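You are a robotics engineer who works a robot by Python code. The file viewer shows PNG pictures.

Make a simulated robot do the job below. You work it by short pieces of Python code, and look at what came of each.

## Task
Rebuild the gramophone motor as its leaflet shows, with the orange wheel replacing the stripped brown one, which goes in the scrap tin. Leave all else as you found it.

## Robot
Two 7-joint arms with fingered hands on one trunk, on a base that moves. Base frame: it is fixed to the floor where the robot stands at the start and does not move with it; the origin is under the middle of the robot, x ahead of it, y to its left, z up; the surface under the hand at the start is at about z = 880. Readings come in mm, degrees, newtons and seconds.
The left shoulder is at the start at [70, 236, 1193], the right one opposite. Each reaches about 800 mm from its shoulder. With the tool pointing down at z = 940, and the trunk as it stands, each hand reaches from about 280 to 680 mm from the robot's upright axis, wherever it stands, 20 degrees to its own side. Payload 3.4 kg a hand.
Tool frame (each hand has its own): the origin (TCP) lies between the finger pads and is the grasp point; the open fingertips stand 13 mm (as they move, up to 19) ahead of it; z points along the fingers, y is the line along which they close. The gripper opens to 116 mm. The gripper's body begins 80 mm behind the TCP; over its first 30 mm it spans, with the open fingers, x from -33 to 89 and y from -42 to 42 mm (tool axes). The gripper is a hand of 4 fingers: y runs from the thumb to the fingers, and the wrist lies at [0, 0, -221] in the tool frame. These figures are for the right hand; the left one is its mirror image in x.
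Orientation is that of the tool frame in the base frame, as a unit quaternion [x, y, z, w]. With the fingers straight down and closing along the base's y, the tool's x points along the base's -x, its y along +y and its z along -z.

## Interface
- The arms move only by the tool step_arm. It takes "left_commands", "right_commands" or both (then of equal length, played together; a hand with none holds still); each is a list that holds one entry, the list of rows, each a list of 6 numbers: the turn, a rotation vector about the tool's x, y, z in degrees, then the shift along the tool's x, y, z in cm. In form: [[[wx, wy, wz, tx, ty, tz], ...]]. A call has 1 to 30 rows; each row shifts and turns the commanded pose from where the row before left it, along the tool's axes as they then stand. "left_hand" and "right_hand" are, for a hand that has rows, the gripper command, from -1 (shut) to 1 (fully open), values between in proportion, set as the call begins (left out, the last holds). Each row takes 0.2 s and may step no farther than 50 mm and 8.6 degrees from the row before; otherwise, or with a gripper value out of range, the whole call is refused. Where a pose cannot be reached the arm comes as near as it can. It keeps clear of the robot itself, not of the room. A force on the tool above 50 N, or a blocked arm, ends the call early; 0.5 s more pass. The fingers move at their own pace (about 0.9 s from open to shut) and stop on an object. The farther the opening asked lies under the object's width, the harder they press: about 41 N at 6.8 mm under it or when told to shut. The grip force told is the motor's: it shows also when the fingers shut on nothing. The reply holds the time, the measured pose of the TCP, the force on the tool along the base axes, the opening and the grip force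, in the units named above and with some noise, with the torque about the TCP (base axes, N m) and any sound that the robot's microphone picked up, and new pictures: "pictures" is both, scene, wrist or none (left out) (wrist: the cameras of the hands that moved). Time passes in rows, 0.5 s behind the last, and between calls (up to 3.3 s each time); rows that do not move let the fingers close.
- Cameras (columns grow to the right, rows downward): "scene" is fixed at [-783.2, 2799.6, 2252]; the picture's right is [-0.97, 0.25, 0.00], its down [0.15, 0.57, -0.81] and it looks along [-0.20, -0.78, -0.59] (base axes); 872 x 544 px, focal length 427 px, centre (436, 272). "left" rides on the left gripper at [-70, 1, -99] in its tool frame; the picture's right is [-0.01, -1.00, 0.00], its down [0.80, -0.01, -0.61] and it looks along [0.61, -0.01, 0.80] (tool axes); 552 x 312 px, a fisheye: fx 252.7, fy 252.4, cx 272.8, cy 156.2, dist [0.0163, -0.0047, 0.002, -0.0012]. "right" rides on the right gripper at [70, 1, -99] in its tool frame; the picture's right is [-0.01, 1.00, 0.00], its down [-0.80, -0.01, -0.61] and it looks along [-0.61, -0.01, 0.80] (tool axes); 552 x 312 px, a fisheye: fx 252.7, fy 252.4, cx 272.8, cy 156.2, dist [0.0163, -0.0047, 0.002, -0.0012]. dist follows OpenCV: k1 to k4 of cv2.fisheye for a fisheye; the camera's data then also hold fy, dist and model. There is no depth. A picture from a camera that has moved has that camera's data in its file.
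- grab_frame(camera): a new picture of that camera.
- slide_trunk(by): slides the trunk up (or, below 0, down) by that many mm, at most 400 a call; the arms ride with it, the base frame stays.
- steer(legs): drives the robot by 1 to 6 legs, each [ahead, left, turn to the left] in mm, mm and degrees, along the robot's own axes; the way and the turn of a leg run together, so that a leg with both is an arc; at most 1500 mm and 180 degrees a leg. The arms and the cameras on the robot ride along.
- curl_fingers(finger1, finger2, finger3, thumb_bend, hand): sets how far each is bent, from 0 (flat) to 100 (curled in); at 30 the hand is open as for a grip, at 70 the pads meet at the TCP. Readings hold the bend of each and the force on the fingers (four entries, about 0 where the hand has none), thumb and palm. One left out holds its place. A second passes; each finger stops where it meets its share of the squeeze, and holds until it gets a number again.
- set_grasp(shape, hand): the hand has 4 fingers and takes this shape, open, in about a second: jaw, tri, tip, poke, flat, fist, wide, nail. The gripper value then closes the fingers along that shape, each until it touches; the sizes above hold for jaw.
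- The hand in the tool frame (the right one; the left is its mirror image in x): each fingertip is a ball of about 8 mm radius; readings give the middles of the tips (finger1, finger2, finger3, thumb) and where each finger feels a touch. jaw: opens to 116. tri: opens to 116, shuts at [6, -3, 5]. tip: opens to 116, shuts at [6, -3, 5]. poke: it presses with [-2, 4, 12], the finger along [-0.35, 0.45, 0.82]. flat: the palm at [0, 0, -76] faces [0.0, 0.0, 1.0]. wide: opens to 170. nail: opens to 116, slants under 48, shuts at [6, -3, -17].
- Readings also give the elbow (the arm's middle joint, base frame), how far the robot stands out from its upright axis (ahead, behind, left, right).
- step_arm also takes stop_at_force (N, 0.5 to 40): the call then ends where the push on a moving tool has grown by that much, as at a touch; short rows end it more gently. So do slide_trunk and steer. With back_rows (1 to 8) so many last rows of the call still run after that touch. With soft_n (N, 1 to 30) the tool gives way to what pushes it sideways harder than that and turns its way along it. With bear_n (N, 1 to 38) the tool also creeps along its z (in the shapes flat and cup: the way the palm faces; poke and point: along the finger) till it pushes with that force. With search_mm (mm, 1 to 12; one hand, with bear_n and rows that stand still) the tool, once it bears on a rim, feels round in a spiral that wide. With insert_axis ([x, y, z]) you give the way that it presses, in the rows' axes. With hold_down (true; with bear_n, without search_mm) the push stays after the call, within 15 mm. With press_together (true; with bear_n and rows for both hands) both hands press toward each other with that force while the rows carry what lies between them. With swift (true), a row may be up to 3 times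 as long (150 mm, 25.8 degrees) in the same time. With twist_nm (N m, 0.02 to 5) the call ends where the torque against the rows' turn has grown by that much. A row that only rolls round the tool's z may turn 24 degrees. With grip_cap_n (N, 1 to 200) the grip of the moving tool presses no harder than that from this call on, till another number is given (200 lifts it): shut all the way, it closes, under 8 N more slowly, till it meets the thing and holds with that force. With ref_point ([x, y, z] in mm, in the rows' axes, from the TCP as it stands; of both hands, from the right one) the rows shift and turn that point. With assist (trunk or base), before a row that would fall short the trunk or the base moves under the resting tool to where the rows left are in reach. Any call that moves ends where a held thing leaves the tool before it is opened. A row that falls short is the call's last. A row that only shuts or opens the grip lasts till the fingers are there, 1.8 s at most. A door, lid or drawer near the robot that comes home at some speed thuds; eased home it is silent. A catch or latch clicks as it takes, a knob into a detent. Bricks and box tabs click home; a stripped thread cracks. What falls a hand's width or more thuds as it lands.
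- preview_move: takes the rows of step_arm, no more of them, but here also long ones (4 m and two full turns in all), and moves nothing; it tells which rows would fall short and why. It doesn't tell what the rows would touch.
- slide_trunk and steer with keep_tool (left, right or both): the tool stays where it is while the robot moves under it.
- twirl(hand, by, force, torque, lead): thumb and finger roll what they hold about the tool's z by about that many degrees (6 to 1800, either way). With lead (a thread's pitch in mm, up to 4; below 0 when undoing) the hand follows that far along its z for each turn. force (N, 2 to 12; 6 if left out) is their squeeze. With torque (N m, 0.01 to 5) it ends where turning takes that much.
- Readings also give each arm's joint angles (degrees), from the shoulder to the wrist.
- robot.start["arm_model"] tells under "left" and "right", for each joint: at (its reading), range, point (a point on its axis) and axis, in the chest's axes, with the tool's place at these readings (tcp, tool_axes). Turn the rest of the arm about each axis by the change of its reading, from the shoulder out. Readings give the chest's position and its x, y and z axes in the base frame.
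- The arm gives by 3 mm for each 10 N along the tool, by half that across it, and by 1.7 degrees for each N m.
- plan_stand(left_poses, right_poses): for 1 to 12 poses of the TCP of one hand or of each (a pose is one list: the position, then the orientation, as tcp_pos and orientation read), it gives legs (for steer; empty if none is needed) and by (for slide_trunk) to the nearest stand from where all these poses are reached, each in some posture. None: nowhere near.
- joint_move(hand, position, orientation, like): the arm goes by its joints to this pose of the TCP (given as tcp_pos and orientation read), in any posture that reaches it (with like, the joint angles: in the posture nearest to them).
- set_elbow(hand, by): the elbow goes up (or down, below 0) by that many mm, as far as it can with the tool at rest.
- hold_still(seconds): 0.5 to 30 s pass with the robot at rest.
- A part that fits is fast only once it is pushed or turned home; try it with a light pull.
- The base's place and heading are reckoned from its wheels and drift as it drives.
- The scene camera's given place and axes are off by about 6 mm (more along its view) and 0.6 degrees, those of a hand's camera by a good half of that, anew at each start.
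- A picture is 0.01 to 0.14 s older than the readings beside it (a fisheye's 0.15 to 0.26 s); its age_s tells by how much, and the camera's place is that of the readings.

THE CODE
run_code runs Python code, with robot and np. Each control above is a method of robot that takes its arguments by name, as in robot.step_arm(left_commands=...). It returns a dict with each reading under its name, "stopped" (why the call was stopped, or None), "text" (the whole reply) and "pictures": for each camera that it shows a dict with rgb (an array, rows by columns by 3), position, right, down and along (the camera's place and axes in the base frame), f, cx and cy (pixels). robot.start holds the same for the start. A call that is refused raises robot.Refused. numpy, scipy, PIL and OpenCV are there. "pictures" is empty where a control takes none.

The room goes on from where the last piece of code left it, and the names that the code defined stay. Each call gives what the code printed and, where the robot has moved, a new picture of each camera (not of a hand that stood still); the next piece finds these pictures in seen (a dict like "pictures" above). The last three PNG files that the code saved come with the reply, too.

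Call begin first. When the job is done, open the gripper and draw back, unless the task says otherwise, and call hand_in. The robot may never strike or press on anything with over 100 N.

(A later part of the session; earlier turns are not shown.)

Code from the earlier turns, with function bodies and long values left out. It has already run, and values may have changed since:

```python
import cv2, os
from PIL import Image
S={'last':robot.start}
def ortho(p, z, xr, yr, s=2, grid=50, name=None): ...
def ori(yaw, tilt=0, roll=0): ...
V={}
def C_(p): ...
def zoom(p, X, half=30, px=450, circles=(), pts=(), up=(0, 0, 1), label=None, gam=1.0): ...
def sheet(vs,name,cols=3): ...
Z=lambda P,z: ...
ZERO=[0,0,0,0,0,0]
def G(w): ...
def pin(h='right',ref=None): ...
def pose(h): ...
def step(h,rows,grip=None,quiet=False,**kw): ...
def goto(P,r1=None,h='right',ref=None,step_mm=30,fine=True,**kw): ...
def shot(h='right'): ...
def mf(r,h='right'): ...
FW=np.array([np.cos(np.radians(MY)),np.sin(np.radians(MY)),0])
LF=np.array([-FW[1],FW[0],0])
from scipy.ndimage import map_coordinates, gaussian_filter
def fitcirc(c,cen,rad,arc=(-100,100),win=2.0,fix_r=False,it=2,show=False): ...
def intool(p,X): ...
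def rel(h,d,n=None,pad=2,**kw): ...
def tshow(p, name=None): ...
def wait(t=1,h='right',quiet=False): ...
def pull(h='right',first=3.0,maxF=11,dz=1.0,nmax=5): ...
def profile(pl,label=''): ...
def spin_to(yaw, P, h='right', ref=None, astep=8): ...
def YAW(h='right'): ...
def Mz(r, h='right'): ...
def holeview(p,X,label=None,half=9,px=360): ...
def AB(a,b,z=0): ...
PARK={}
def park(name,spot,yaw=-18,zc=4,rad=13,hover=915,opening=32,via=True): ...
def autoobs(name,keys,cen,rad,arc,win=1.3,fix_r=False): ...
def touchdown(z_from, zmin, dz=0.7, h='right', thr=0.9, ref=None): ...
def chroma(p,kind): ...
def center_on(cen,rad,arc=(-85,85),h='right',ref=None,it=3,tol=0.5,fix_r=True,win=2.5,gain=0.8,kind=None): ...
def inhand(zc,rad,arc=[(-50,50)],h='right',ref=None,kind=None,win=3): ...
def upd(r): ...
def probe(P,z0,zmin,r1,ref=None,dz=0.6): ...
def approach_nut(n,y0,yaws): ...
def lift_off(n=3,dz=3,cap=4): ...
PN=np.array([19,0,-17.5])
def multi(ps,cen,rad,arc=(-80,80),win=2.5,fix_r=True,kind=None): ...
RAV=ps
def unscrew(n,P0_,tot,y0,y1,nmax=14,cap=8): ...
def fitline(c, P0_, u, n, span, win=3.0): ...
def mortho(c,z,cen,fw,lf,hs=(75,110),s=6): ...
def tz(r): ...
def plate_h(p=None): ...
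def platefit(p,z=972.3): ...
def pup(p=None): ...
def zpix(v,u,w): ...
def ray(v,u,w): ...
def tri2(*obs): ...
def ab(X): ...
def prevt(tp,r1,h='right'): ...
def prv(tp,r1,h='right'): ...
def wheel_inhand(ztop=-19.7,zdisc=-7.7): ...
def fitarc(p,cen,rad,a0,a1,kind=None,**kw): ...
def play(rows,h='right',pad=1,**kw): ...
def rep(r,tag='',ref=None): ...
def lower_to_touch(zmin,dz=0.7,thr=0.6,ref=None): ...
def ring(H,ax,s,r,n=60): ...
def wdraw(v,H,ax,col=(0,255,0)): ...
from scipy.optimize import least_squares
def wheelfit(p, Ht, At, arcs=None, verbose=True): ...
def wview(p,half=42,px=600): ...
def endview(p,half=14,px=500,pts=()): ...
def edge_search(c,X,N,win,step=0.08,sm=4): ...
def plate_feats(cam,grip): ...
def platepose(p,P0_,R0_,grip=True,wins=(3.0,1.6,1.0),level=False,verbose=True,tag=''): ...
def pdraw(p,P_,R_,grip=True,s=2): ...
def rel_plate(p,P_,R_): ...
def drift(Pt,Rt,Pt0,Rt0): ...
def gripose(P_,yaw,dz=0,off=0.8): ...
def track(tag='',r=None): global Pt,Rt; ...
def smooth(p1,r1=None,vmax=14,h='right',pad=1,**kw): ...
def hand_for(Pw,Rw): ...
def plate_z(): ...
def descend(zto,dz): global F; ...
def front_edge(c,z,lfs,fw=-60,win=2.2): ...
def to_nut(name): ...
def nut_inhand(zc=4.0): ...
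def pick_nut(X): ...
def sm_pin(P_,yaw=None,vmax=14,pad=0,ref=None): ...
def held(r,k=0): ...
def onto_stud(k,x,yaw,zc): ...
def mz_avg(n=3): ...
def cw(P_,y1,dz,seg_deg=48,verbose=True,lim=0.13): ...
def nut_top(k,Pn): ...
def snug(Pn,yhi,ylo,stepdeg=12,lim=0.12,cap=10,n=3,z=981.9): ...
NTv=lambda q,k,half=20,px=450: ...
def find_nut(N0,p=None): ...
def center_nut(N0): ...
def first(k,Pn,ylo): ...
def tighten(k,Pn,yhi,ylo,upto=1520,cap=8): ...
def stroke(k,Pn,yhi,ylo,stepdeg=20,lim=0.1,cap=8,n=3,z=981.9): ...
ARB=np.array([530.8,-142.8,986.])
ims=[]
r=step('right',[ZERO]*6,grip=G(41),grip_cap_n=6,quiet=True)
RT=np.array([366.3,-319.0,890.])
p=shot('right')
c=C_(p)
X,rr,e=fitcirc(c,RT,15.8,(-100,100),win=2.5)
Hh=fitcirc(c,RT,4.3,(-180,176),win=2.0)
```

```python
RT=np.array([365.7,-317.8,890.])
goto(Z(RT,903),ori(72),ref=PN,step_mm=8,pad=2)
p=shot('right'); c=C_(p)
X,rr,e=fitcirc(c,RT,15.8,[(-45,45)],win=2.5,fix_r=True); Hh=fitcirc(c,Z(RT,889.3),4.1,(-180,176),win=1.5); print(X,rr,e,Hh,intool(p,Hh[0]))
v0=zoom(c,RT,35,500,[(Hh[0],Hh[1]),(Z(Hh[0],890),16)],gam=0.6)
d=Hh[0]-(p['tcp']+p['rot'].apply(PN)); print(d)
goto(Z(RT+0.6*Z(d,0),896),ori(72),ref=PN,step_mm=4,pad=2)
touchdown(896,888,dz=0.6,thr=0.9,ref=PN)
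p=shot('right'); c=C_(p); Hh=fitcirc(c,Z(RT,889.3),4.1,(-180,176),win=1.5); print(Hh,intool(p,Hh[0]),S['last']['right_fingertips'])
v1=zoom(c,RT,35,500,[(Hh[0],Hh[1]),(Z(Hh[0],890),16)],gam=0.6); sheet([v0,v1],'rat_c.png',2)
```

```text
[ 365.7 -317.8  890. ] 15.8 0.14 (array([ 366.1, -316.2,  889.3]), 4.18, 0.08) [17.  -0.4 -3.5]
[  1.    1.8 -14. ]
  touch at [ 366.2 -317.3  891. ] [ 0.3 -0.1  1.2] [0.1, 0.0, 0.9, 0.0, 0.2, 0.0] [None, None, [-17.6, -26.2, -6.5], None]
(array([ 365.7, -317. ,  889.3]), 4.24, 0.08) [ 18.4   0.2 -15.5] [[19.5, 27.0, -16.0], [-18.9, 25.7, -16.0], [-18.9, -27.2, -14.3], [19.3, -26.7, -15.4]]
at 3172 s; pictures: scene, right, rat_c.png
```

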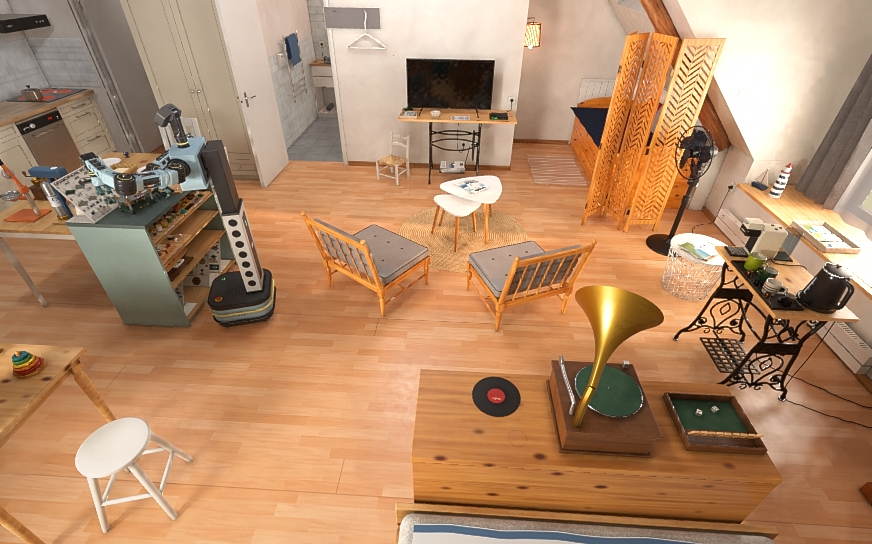

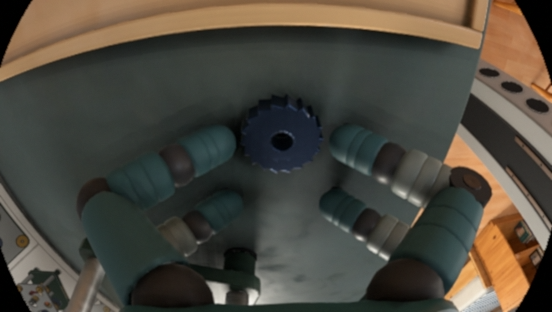

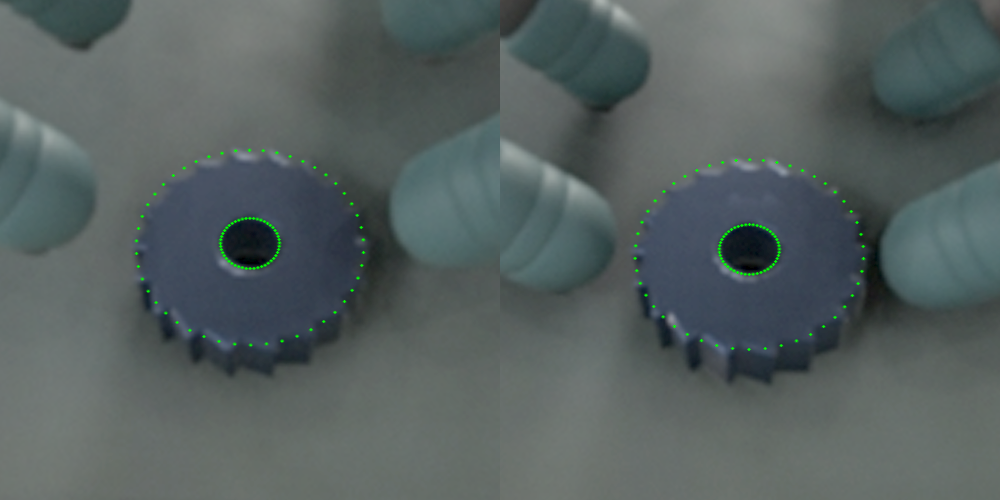

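```python
def rat_view(zt=None):
    p=shot('right'); c=C_(p); L=S['last']; tips=np.array(L['right_fingertips'])
    zt=RZ if zt is None else zt
    X0=p['tcp']+p['rot'].apply([19.5,0,zt])
    Hh,rh,e=fitcirc(c,X0,4.15,(-180,176),win=2.2)
    print('  hole in tool',np.round(intool(p,Hh),2).tolist(),rh,e,'tips',tips[[0,3]].tolist(),'ff',L['right_finger forces'][:5],'F',mf(L),[t for t in L.get('right_touch',[]) if t])
    return p,zoom(c,X0,30,450,[(Hh,rh),(Hh,16)],gam=0.6),intool(p,Hh)
r=step('right',[ZERO]*3,bear_n=4,quiet=True); rep(r,'bear',PN)
r=step('right',[ZERO]*8,grip=-1,grip_cap_n=6,bear_n=4,quiet=True); rep(r,'shut',PN)
RZ=pose('right')[0][2]-889.6; print(RZ)
p,v0,x=rat_view()
r=step('right',[ZERO]*5,grip_cap_n=14,quiet=True); rep(r,'firm',PN)
p,v1,x=rat_view()
r=rel('right',[0,0,4],n=4,pad=2); rep(r,'lift',PN)
p,v2,x=rat_view()
sheet([v0,v1,v2],'rat_d.png',3)
```

```text
bear [ 366.  -318.   891.4] F [ 0.3 -0.8  3. ] ff [1.1, 0.2, 1.3, 0.0, 1.1] [[17.8, 25.7, -6.6], [-18.6, -26.0, -6.4], [20.3, -26.4, -5.8]]
shut [ 366.3 -316.7  888.5] F [-0.1 -0.1  2. ] ff [5.8, 0.0, 0.0, 0.0, 6.4] [[18.2, 16.2, -16.9], [18.9, -15.3, -15.1]]
-18.600000000000023
  hole in tool [18.68, 0.36, -18.6] 4.25 0.08 tips [[18.8, 21.2, -17.8], [18.9, -21.0, -17.3]] ff [6.3, 0.0, 0.0, 0.1, 6.7] F [0.8 0.  2. ] [[18.1, 15.9, -16.7], [19.9, -16.1, -16.1]]
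firm [ 366.3 -316.7  888.5] F [-0.2  0.2  1.8] ff [14.9, 0.1, 0.1, 0.0, 12.9] [[18.0, 16.0, -17.3], [18.6, -14.8, -19.0]]
  hole in tool [18.49, 0.55, -18.6] 4.25 0.07 tips [[18.8, 21.2, -17.8], [18.6, -19.9, -19.3]] ff [14.8, 0.1, 0.1, 0.0, 12.8] F [-0.4  0.4  1.4] [[18.3, 15.4, -17.0], [18.7, -14.5, -19.3]]
lift [ 366.1 -316.8  891.7] F [ 0.4  0.  -0.1] ff [12.5, 0.0, 0.0, 0.0, 12.3] [[17.7, 16.2, -18.1], [18.0, -14.3, -18.7]]
  hole in tool [18.62, 0.8, -18.6] 4.25 0.06 tips [[18.8, 21.2, -17.8], [18.6, -19.9, -19.3]] ff [12.4, 0.1, 0.0, 0.1, 12.3] F [ 0.1 -0.  -0.1] [[18.0, 16.2, -17.6], [18.4, -14.3, -18.8]]
at 3179 s; pictures: scene, right, rat_d.png
```

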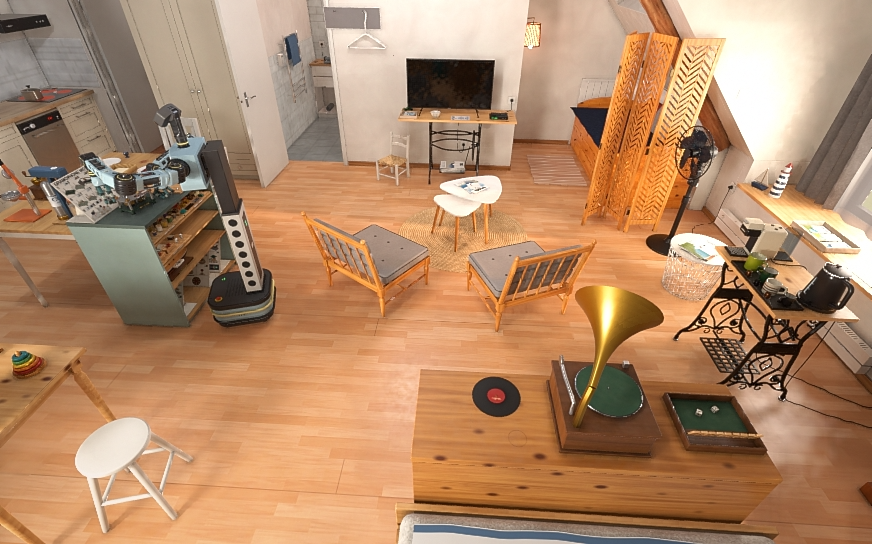

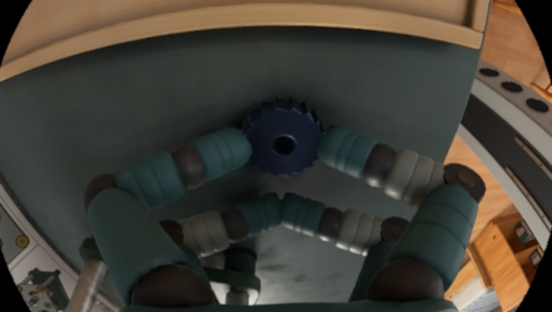

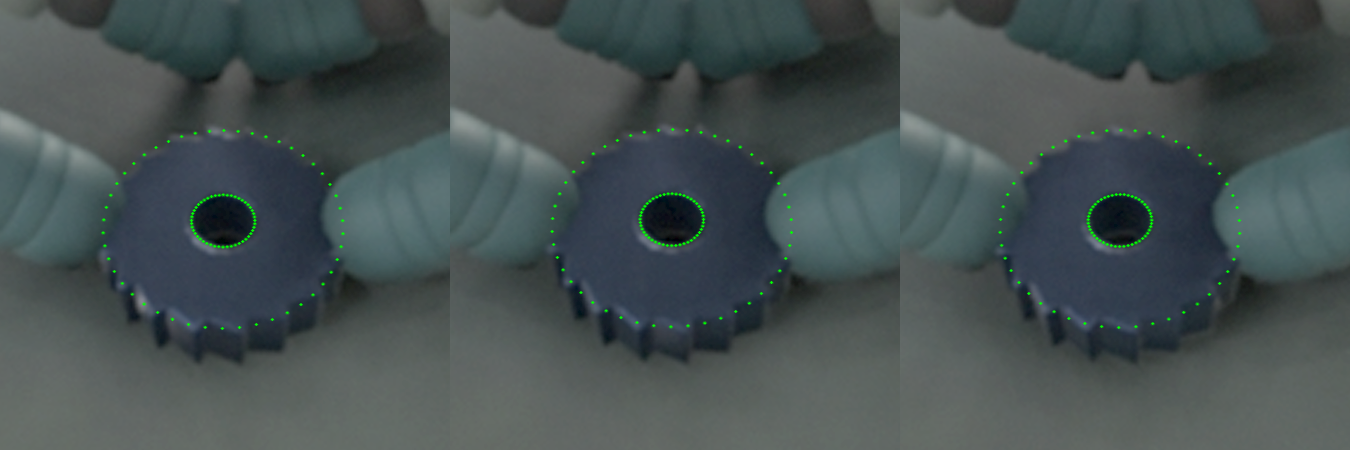

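```python
r=step('right',[ZERO]*4,grip_cap_n=9,quiet=True); p,v0,x=rat_view()
for d in ([6,0,2],[-6,4,0],[0,-4,-2]): r=rel('right',d,n=1,pad=1)
r=wait(2,quiet=True); p,v1,x=rat_view()
r=smooth(pose('right')[0]+[0,0,12],vmax=4,pad=2); p,v2,x=rat_view()
sheet([v0,v1,v2],'rat_e.png',3)
```

```text
hole in tool [19.15, 0.42, -18.6] 4.18 0.09 tips [[18.8, 21.2, -17.8], [18.4, -21.0, -17.4]] ff [8.3, 0.0, 0.0, 0.1, 8.2] F [ 0.3 -0.2 -0.2] [[17.6, 15.8, -18.4], [18.8, -14.5, -18.4]]
  hole in tool [19.15, 0.42, -18.6] 4.21 0.07 tips [[18.8, 21.2, -17.8], [18.3, -19.9, -17.8]] ff [7.7, 0.1, 0.0, 0.1, 7.6] F [-0.  -0.  -0.5] [[17.9, 15.9, -18.3], [18.7, -15.5, -18.0]]
  hole in tool [19.9, 0.83, -18.6] 4.67 0.15 tips [[18.9, 20.7, -18.1], [18.3, -19.9, -17.8]] ff [8.1, 0.0, 0.0, 0.0, 8.0] F [ 0.1  0.3 -0.5] [[17.8, 16.2, -17.8], [19.0, -15.0, -18.2]]
at 3187 s; pictures: scene, right, rat_e.png
```

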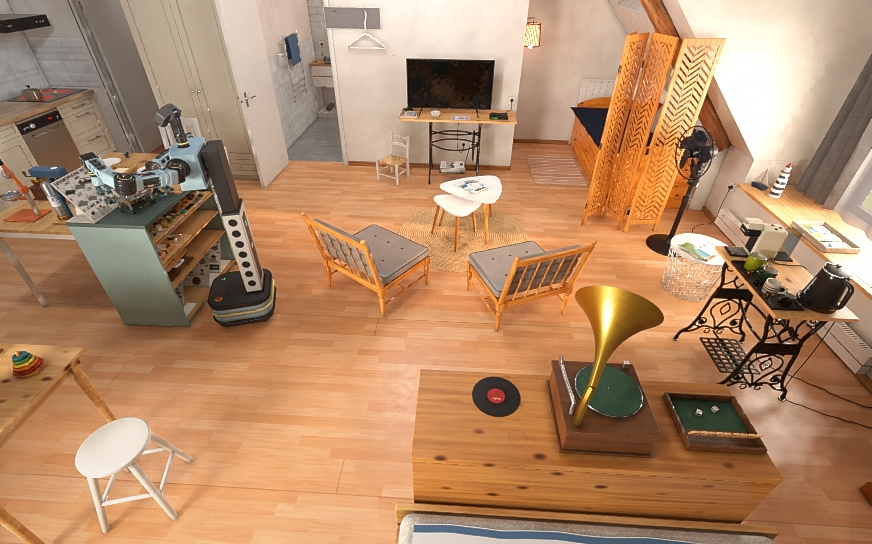

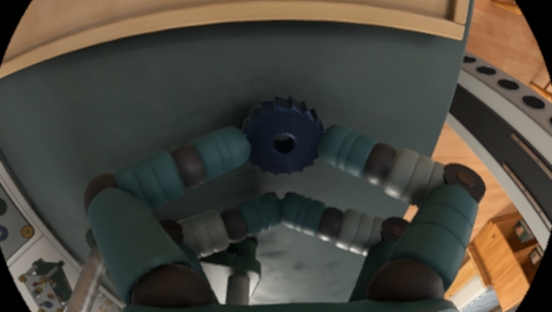

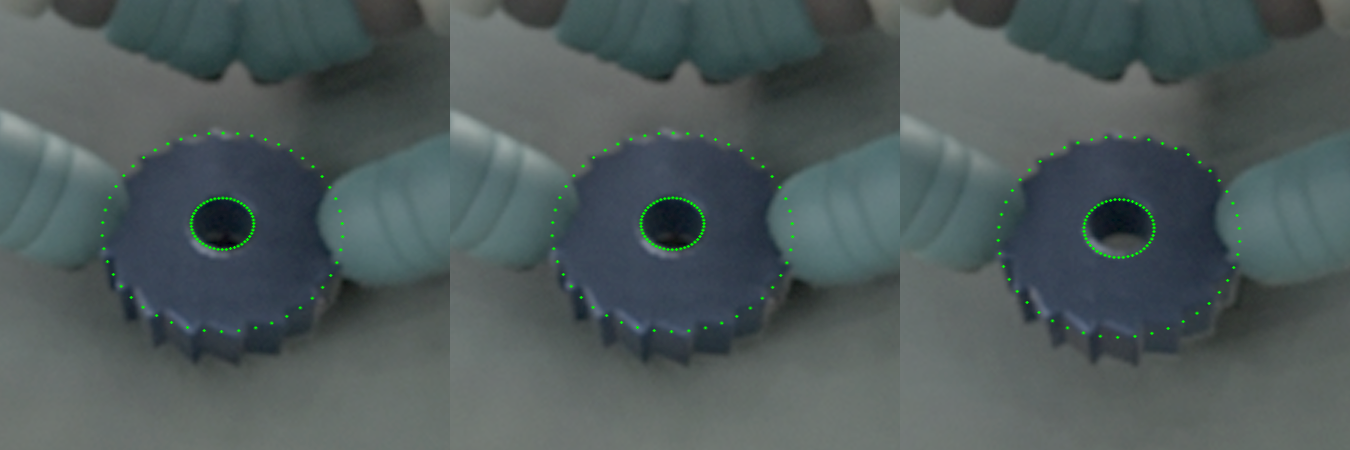

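```python
def rtrack(p0,p1,box=(98,176,248,320)):
    a=cv2.cvtColor(p0['rgb'],cv2.COLOR_RGB2GRAY).astype(np.float32); b=cv2.cvtColor(p1['rgb'],cv2.COLOR_RGB2GRAY).astype(np.float32)
def blue_stats(p):
    im=p['rgb'][85:190,230:340].astype(np.float32); s=(im[...,2]-im[...,1])/(im.sum(-1)+15)
    m=gaussian_filter(s,0.8)>0.035
    m=cv2.morphologyEx(m.astype(np.uint8),cv2.MORPH_CLOSE,np.ones((3,3),np.uint8))>0
    from scipy.ndimage import label,binary_fill_holes
    l,n=label(m); k=np.argmax(np.bincount(l.ravel())[1:])+1; m=binary_fill_holes(l==k); yy,xx=np.nonzero(m)
    return np.round([xx.mean()+230,yy.mean()+85,len(xx),yy.min()+85,yy.max()+85],1)
print(blue_stats(p))
for i in range(3):
    r=wait(3,quiet=True); p=shot('right'); print(blue_stats(p),r['right_finger forces'][:5],[t for t in r.get('right_touch',[]) if t])
r=sm_pin(pin('right',PN),50,ref=PN,pad=1); p=shot('right'); print(blue_stats(p),r['right_finger forces'][:5])
r=sm_pin(pin('right',PN),72,ref=PN,pad=1); p=shot('right'); print(blue_stats(p),r['right_finger forces'][:5])
p,v2,x=rat_view(); sheet([v2],'rat_f.png',1)
```

```text
[ 283.4  136.7 4609.    98.   174. ]
[ 282.8  136.9 4632.    98.   175. ] [8.2, 0.1, 0.0, 0.0, 8.1] [[18.6, 15.4, -18.0], [19.0, -14.5, -18.3]]
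[ 282.9  137.  4612.    98.   175. ] [8.1, 0.0, 0.0, 0.0, 8.2] [[18.5, 15.3, -17.6], [19.1, -14.6, -18.0]]
[ 282.9  137.  4619.    99.   174. ] [8.2, 0.1, 0.1, 0.0, 8.0] [[18.5, 15.4, -17.9], [19.6, -14.9, -18.7]]
[ 282.9  136.8 4599.    98.   174. ] [8.1, 0.0, 0.1, 0.0, 8.1]
[ 282.7  137.  4614.    98.   174. ] [8.1, 0.0, 0.0, 0.0, 8.0]
  hole in tool [19.09, 0.62, -18.6] 4.19 0.06 tips [[18.9, 20.7, -18.1], [18.3, -19.9, -17.8]] ff [8.2, 0.0, 0.0, 0.1, 7.9] F [-0.1  0.2 -0.8] [[18.5, 14.7, -18.5], [19.6, -14.8, -17.8]]
at 3203 s; pictures: scene, rat_f.png
```

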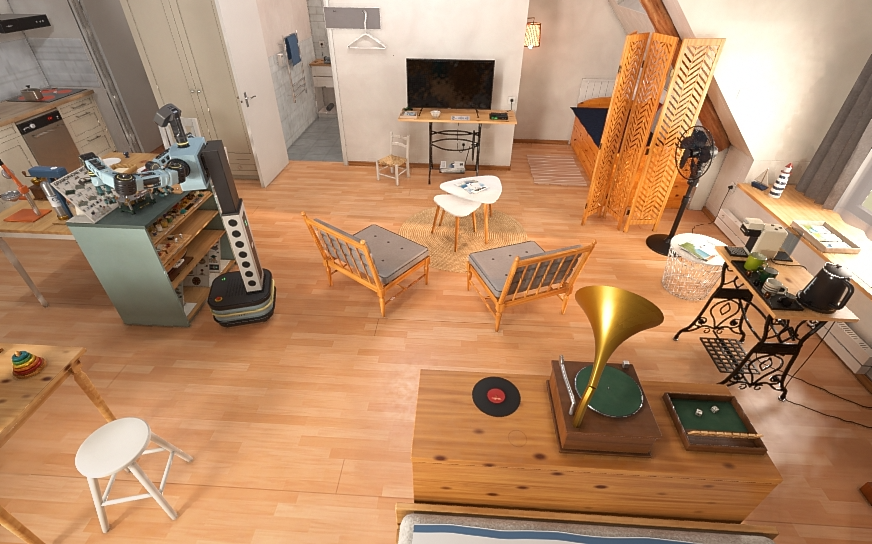

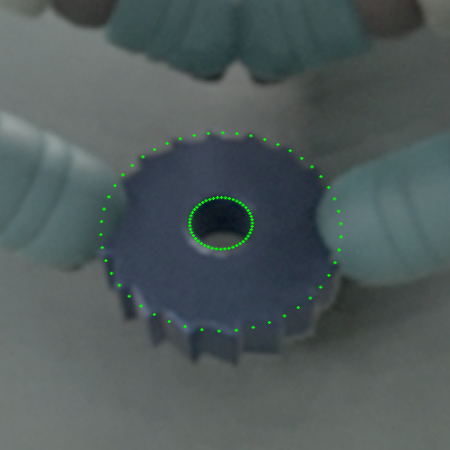

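```python
REF=np.array([19.0,0.6,-17.5])
r=sm_pin([372,-305,1026],60,vmax=12,ref=REF); held(r); print(blue_stats(shot('right')))
r=sm_pin([470,-160,1026],-60,vmax=12,ref=REF); held(r); print(blue_stats(shot('right')))
r=sm_pin(Z(ARB,1026),-90,vmax=10,ref=REF,pad=2); held(r); p,v0,x=rat_view(); print(blue_stats(p),r['right_joint angles'])
c=C_(p)
v1=zoom(c,Z(ARB,980),14,450,pts=[Z(ARB,972.3),Z(ARB,986)],circles=[(Z(ARB,972.3),4.0)],gam=0.8)
sheet([v0,v1,zoom(c,Z(ARB,980),60,450,gam=0.8)],'rat_g.png',3)
```

```text
[ 282.9  140.2 4067.   106.   175. ]
[ 283.3  137.3 4618.    98.   174. ]
  hole in tool [19.3, 0.41, -18.6] 4.34 0.12 tips [[18.9, 20.7, -18.1], [18.3, -19.9, -17.8]] ff [7.9, 0.0, 0.0, 0.0, 7.8] F [-0.  -0.1 -0.3] [[18.1, 15.1, -17.3], [18.7, -14.7, -17.8]]
[ 282.9  136.6 4696.    98.   175. ] [71.4, 33.8, -68.0, 86.0, 73.2, -99.7, 47.6]
at 3217 s; pictures: scene, right, rat_g.png
```

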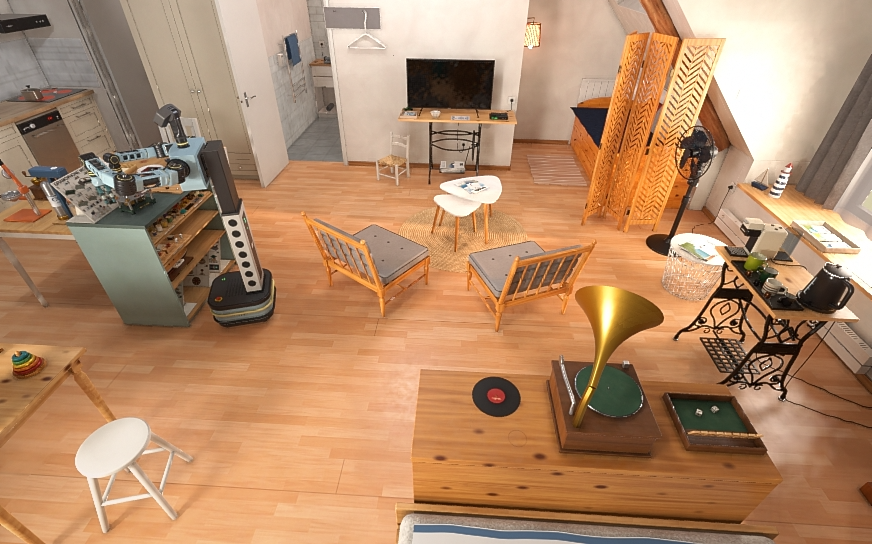

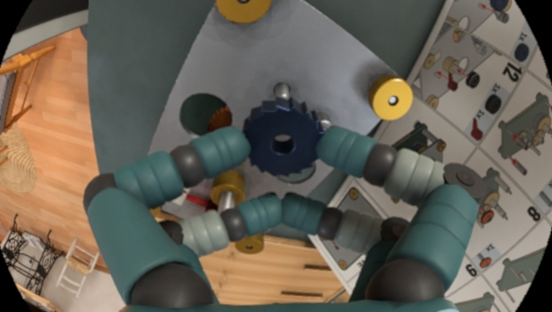

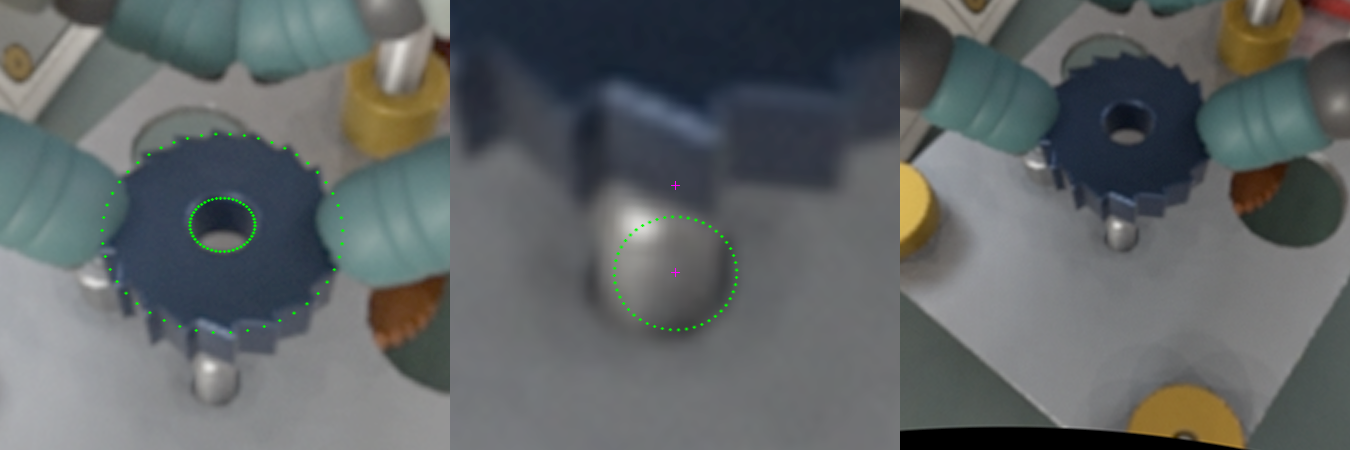

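```python
ARB=np.array([531.3,-142.9,986.])
r=sm_pin(Z(ARB,999),-90,vmax=5,ref=REF,pad=2); held(r); F=mf(r); rep(r,'above',REF)
p,v0,x=rat_view()
while pin('right',REF)[2]>980.5:
    lat=np.where(np.abs(F[:2])>0.7,F[:2]*0.25,0)
    r=rel('right',[lat[0],lat[1],-1.0],n=1,pad=2); F=mf(r); print('  ',pin('right',REF),F,r['right_finger forces'][:5]); held(r)
    if F[2]>1.0 or max(r['right_finger forces'][1:3])>0.8: break
p,v1,x=rat_view(); sheet([v0,v1],'rat_h.png',2)
```

```text
above [ 531.2 -143.   999.1] F [-0.2 -0.2 -0.6] ff [7.8, 0.0, 0.0, 0.1, 7.8] [[17.9, 14.3, -17.5], [19.0, -15.0, -17.8]]
  hole in tool [19.32, 0.4, -18.6] 4.35 0.13 tips [[18.9, 20.7, -18.1], [18.3, -19.9, -17.8]] ff [7.8, 0.0, 0.0, 0.0, 7.8] F [-0.2 -0.3 -0.7] [[18.1, 15.3, -18.1], [19.4, -15.4, -18.0]]
   [ 531.2 -143.1  998.1] [ 0.  -0.1 -0.6] [7.8, 0.0, 0.0, 0.0, 7.8]
   [ 531.2 -143.2  997.2] [-0.2 -0.3 -0.5] [7.8, 0.0, 0.0, 0.1, 7.7]
   [ 531.3 -143.1  996.3] [-0.4 -0.2 -0.2] [7.8, 0.0, 0.1, 0.0, 7.8]
   [ 531.4 -143.3  995.3] [-0.5 -0.  -0.8] [7.8, 0.0, 0.0, 0.1, 7.8]
   [ 531.4 -143.3  994.3] [ 0.  -0.1 -0.4] [7.8, 0.1, 0.0, 0.0, 7.8]
   [ 531.4 -143.3  993.4] [-0.  -0.5 -0.6] [7.8, 0.0, 0.0, 0.1, 7.8]
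r t 3225.3 pos [532.4, -162.0, 975.3] yaw -90.0 F [2.75, 0.21, -0.01] M [0.03, 0.04, -0.05] w 9.4 gf 8.0 ff [4.3, 0.0, 0.0, 0.0, 0.0, 0.0] stop stopped in row 3 (right hand): the held thing left the tool; the commanded pose is now the measured one
   ! stopped in row 3 (right hand): the held thing left the tool; the commanded pose is now the measured one
   [ 533.1 -143.   992.8] [ 2.8  0.2 -0. ] [4.3, 0.0, 0.0, 0.0, 0.0]
   [ 533.8 -143.   991.8] [3.1 0.5 3.3] [3.4, 0.0, 0.1, 0.0, 2.6]
  hole in tool [19.48, -1.36, -18.59] 3.65 0.31 tips [[18.6, 14.6, -19.2], [19.4, -13.2, -19.3]] ff [4.2, 0.1, 0.0, 0.1, 3.3] F [ 1.8 -0.1  4. ] [[18.2, 10.6, -16.2], [19.2, -9.4, -10.2]]
at 3227 s; pictures: scene, right, rat_h.png
```

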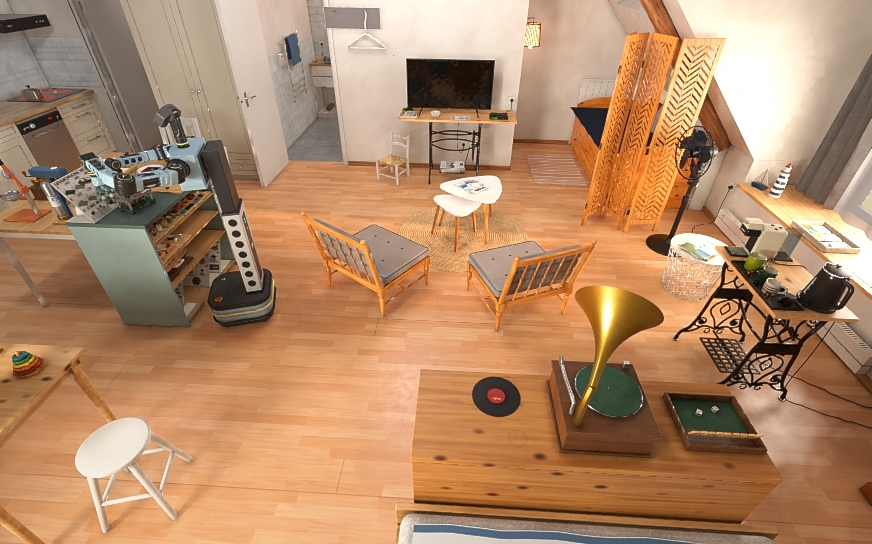

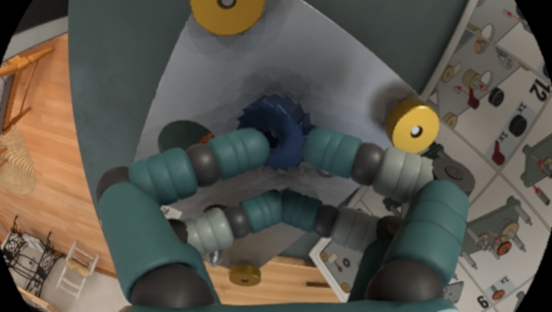

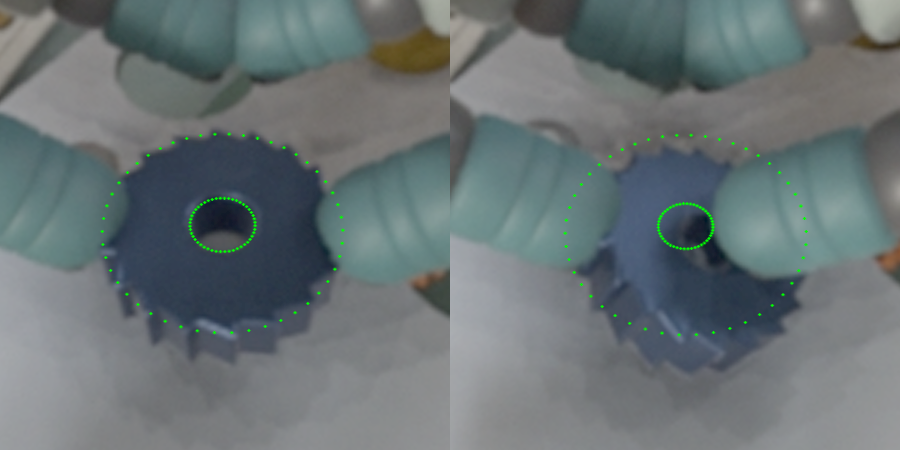

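```python
p=shot('right'); c=C_(p); V['rat_tilt']=p
print(p['tcp'],S['last']['right_fingertips'],S['last']['right_bend'])
A0=np.array([531.3,-142.9,0.])
v=zoom(c,Z(A0,984),28,900,pts=[Z(A0,972.3),Z(A0,986)],gam=0.55)
sheet([v],'rat_i.png',1)
```

```text
[ 531.8 -162.2  976.2] [[18.6, 14.6, -19.2], [-19.0, 3.6, -17.0], [-18.5, -4.2, -17.2], [19.4, -13.2, -19.3]] [71.0, 77.0, 77.0, 48.0]
at 3227 s; pictures: scene, rat_i.png
```

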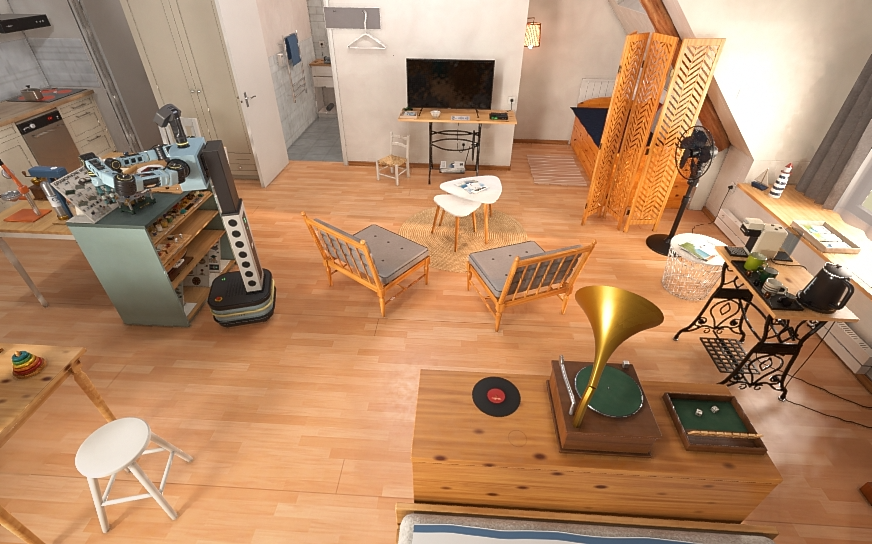

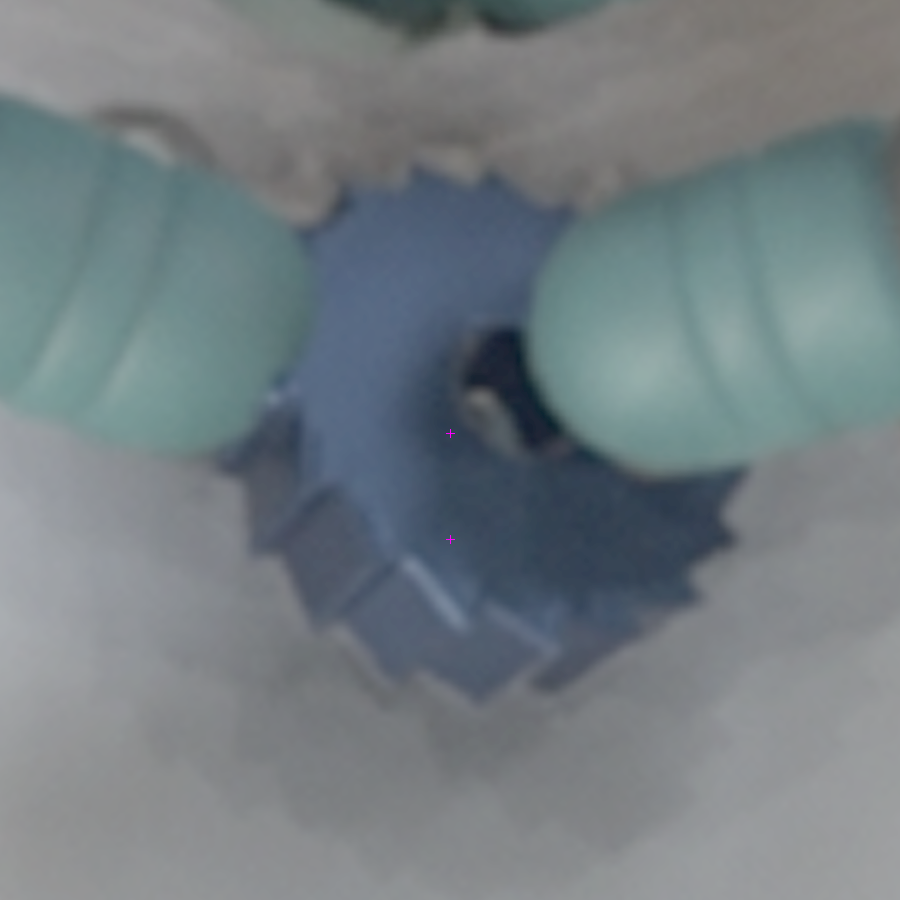

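```python
r=step('right',[[0,0,0,0,0,-0.05]]*2+[ZERO]*5,grip=G(42),quiet=True); rep(r,'open',REF); print(r['right_fingertips'])
p=shot('right'); c=C_(p); V['rat_tilt2']=p
v=zoom(c,Z(A0,984),30,700,pts=[Z(A0,972.3),Z(A0,986)],gam=0.55)
sheet([v],'rat_j.png',1)
```

```text
open [ 532.6 -143.6  993. ] F [ 0.  -0.4 -0.1] ff [0.1, 0.0, 0.1, 0.1, 0.1] []
[[18.8, 26.3, -15.1], [-18.8, 26.5, -14.8], [-19.3, -27.0, -15.1], [19.1, -26.9, -15.2]]
at 3230 s; pictures: scene, right, rat_j.png
```

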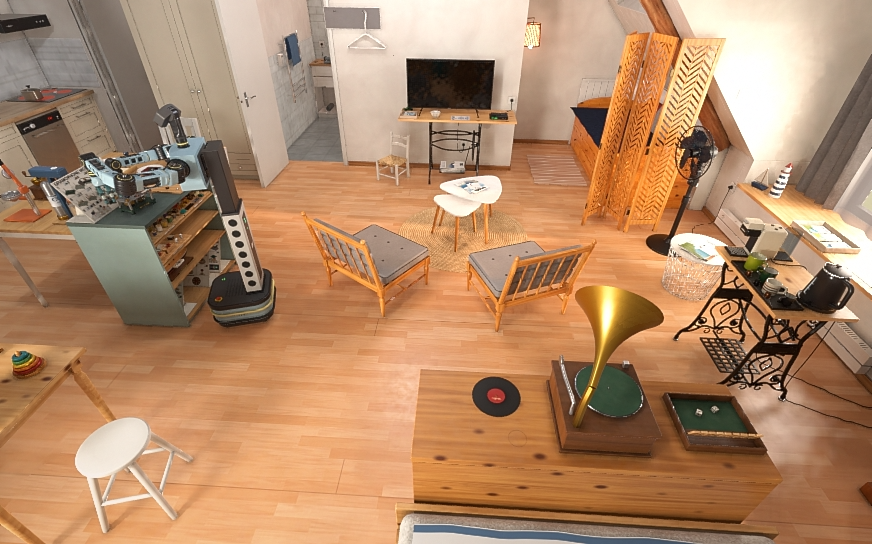

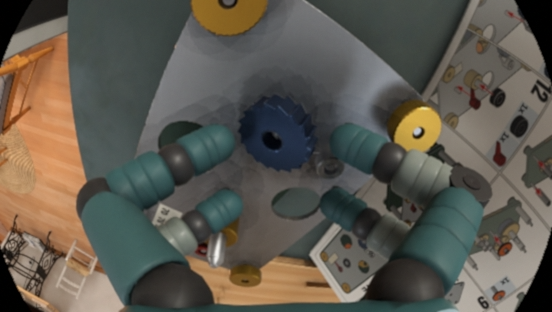

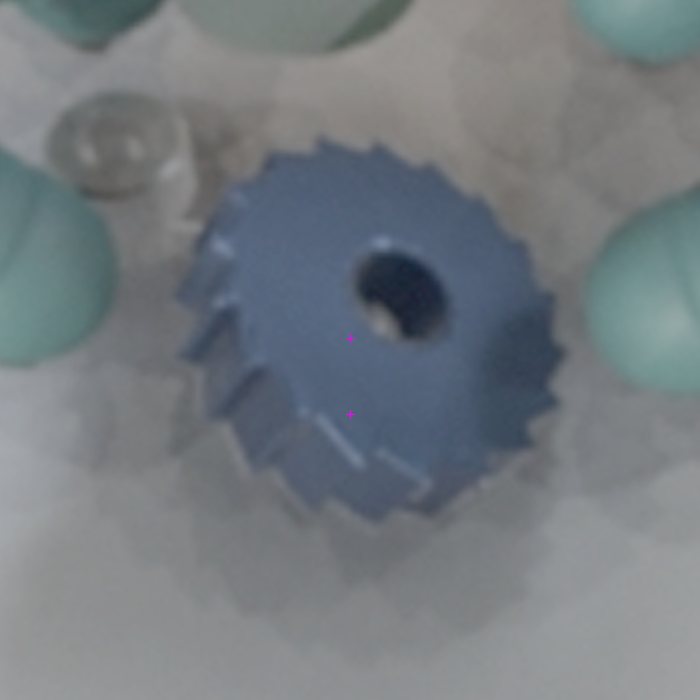

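```python
pts=np.array([(322,138),(375,147),(430,167),(485,200),(523,245),(553,297),(565,352),(555,405),(530,445),(430,487),(362,465),(302,413),(258,365),(232,300),(222,245),(237,195),(268,157)],float)
def rays(v,pts):
    d=v['along']+((pts[:,0]-v['cx'])/v['f'])[:,None]*v['right']+((pts[:,1]-v['cy'])/v['f'])[:,None]*v['down']; return d/np.linalg.norm(d,axis=1)[:,None]
def fitdisc(v,pts,hole,rad,x0):
    D=rays(v,pts); Hd=rays(v,np.array([hole],float))[0]; o=v['position']
    def f(x):
        n=np.array([x[3],x[4],1.]); n/=np.linalg.norm(n); cc=x[:3]
        P=o+D*(((cc-o)@n)/(D@n))[:,None]; Ph=o+Hd*(((cc-0.5*n-o)@n)/(Hd@n))
        return np.r_[np.linalg.norm(P-cc,axis=1)-rad,2*(Ph-cc+0.5*n)]
    s=least_squares(f,x0,loss='soft_l1',f_scale=0.3); n=np.array([s.x[3],s.x[4],1.]); n/=np.linalg.norm(n)
    return s.x[:3],n,np.abs(s.fun).mean()
for rad in (16.0,16.5):
    cc,n,e=fitdisc(v,pts,(400,295),rad,[527,-143,990,-0.5,0]); print(rad,cc,np.round(n,3),'tilt',np.degrees(np.arccos(n[2])),'az',np.degrees(np.arctan2(n[1],n[0])),e,'bottom centre',cc-10*n)
```

```text
16.0 [ 527.  -144.6  989.9] [-0.5 -0.   0.9] tilt 27.19691200530988 az -174.9959425250535 0.2741757960066112 bottom centre [ 531.6 -144.2  981. ]
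16.5 [ 527.  -146.4  987.3] [-0.5 -0.   0.9] tilt 27.175186116280326 az -174.9715710801189 0.28128833212043347 bottom centre [ 531.5 -146.   978.4]
at 3230 s; pictures: none, as the robot has not moved
```

```python
r=goto([531.3,-143.2,1014],ori(-90),ref=PN,step_mm=6,pad=1)
r=step('right',[ZERO]*6,grip=G(10),grip_cap_n=40,quiet=True); tips=np.array(r['right_fingertips']); print(tips,r['right_grip_width'])
F1=tips[0].copy(); TH=tips[3].copy()
r=goto([537.0,-143.6,1010],ori(-90),ref=F1,step_mm=4,pad=2); rep(r,'f1',F1)
p=shot('right'); c=C_(p); v0=zoom(c,Z(A0,990),32,500,pts=[Z(A0,986)],gam=0.55)
for i in range(10):
    r=rel('right',[0,0,-0.8],n=1,pad=2); rep(r,'  ',F1)
    if r['right_finger forces'][0]>0.35: break
p=shot('right'); c=C_(p); v1=zoom(c,Z(A0,990),32,500,pts=[Z(A0,986)],gam=0.55); sheet([v0,v1],'rat_k.png',2)
```

```text
[[ 18.9  12.3 -18.1]
 [-18.1  13.2 -17.1]
 [-18.7 -13.4 -18.2]
 [ 19.  -12.8 -17.6]] 9.1
f1 [ 537.  -143.5 1010. ] F [0.1 0.2 0. ] ff [0.0, 0.0, 0.0, 0.1, 0.0] []
   [ 537.  -143.4 1009.3] F [-0.3 -0.  -0.3] ff [0.0, 0.0, 0.1, 0.1, 0.0] []
   [ 537.1 -143.6 1008.5] F [-0.1 -0.1  0.1] ff [0.0, 0.0, 0.0, 0.1, 0.0] []
   [ 537.  -143.6 1007.5] F [-0.4  0.2 -0.3] ff [0.0, 0.0, 0.0, 0.1, 0.1] []
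   [ 536.9 -143.6 1007. ] F [ 0.2  0.2 -0.3] ff [0.1, 0.0, 0.1, 0.1, 0.1] []
   [ 536.8 -143.7 1006.1] F [-0.1  0.1 -0.2] ff [0.1, 0.1, 0.1, 0.0, 0.0] []
   [ 536.7 -143.7 1005.3] F [ 0.2  0.1 -0.3] ff [0.0, 0.0, 0.0, 0.1, 0.0] []
   [ 536.6 -143.5 1004.6] F [ 0.   0.5 -0.3] ff [0.0, 0.1, 0.0, 0.0, 0.0] []
   [ 536.5 -143.4 1004. ] F [ 0.1 -0.1  0.5] ff [0.1, 0.1, 0.1, 0.0, 0.0] []
   [ 536.5 -143.3 1003.1] F [-0.  -0.3  0. ] ff [0.0, 0.0, 0.1, 0.1, 0.0] []
   [ 536.6 -143.5 1002.3] F [-0.5  0.3 -0.2] ff [0.1, 0.0, 0.0, 0.0, 0.0] []
at 3244 s; pictures: scene, right, rat_k.png
```

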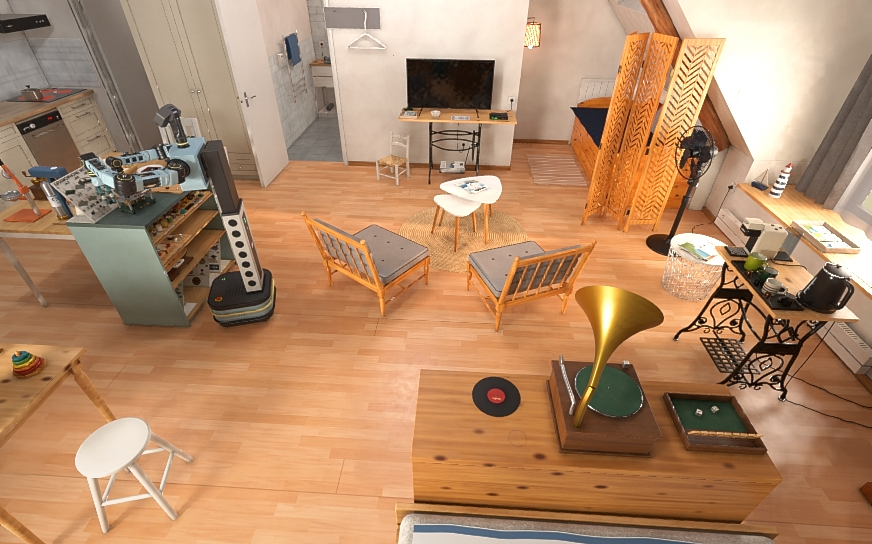

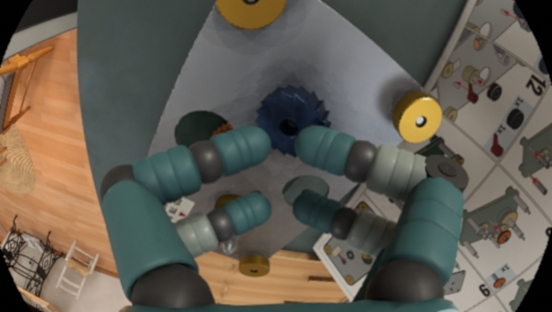

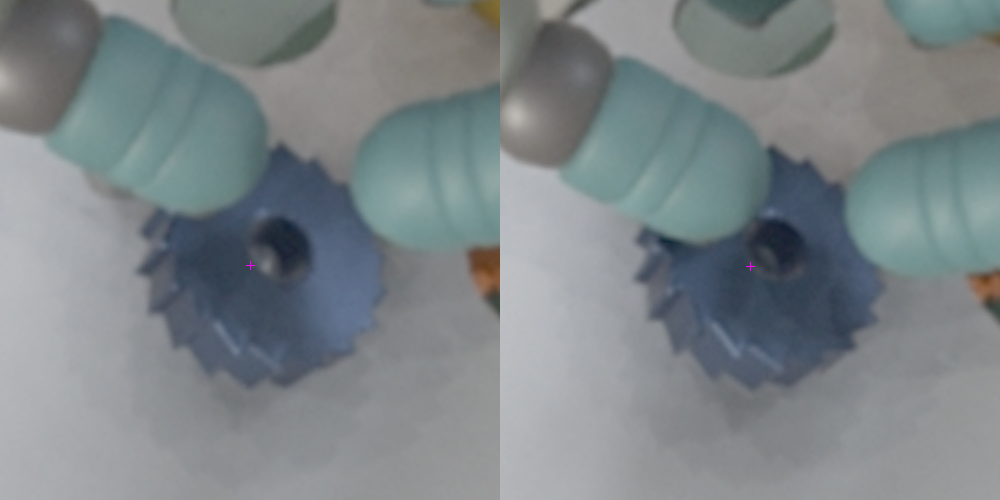

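```python
vs=[]
for i in range(6):
    r=rel('right',[0.55,0,-1.0],n=1,pad=2); rep(r,'  ',F1)
    if i%2==1 or max(r['right_finger forces'])>2.5:
        p=shot('right'); c=C_(p); vs.append(zoom(c,Z(A0,987),32,500,pts=[Z(A0,986)],gam=0.55))
    if max(r['right_finger forces'])>2.5: break
sheet(vs,'rat_l.png',3)
```

```text
[ 536.9 -143.4 1001.3] F [-0.4  0.1  0.2] ff [0.0, 0.0, 0.0, 0.0, 0.0] []
   [ 537.6 -143.4 1000.2] F [ 0.6  0.1 -0.4] ff [0.1, 0.1, 0.0, 0.0, 0.0] []
   [ 538.1 -143.4  999.1] F [-0.1  0.1  0.1] ff [0.1, 0.1, 0.0, 0.1, 0.0] []
   [ 538.5 -143.4  998. ] F [-0.  -0.5  0. ] ff [0.0, 0.1, 0.0, 0.0, 0.0] []
   [ 539.1 -143.4  997.1] F [ 0.2 -0.1 -0.3] ff [0.0, 0.0, 0.1, 0.1, 0.0] []
   [ 539.5 -143.3  996.1] F [ 0.1 -0.1 -0.1] ff [0.0, 0.1, 0.1, 0.0, 0.0] []
at 3250 s; pictures: scene, right, rat_l.png
```

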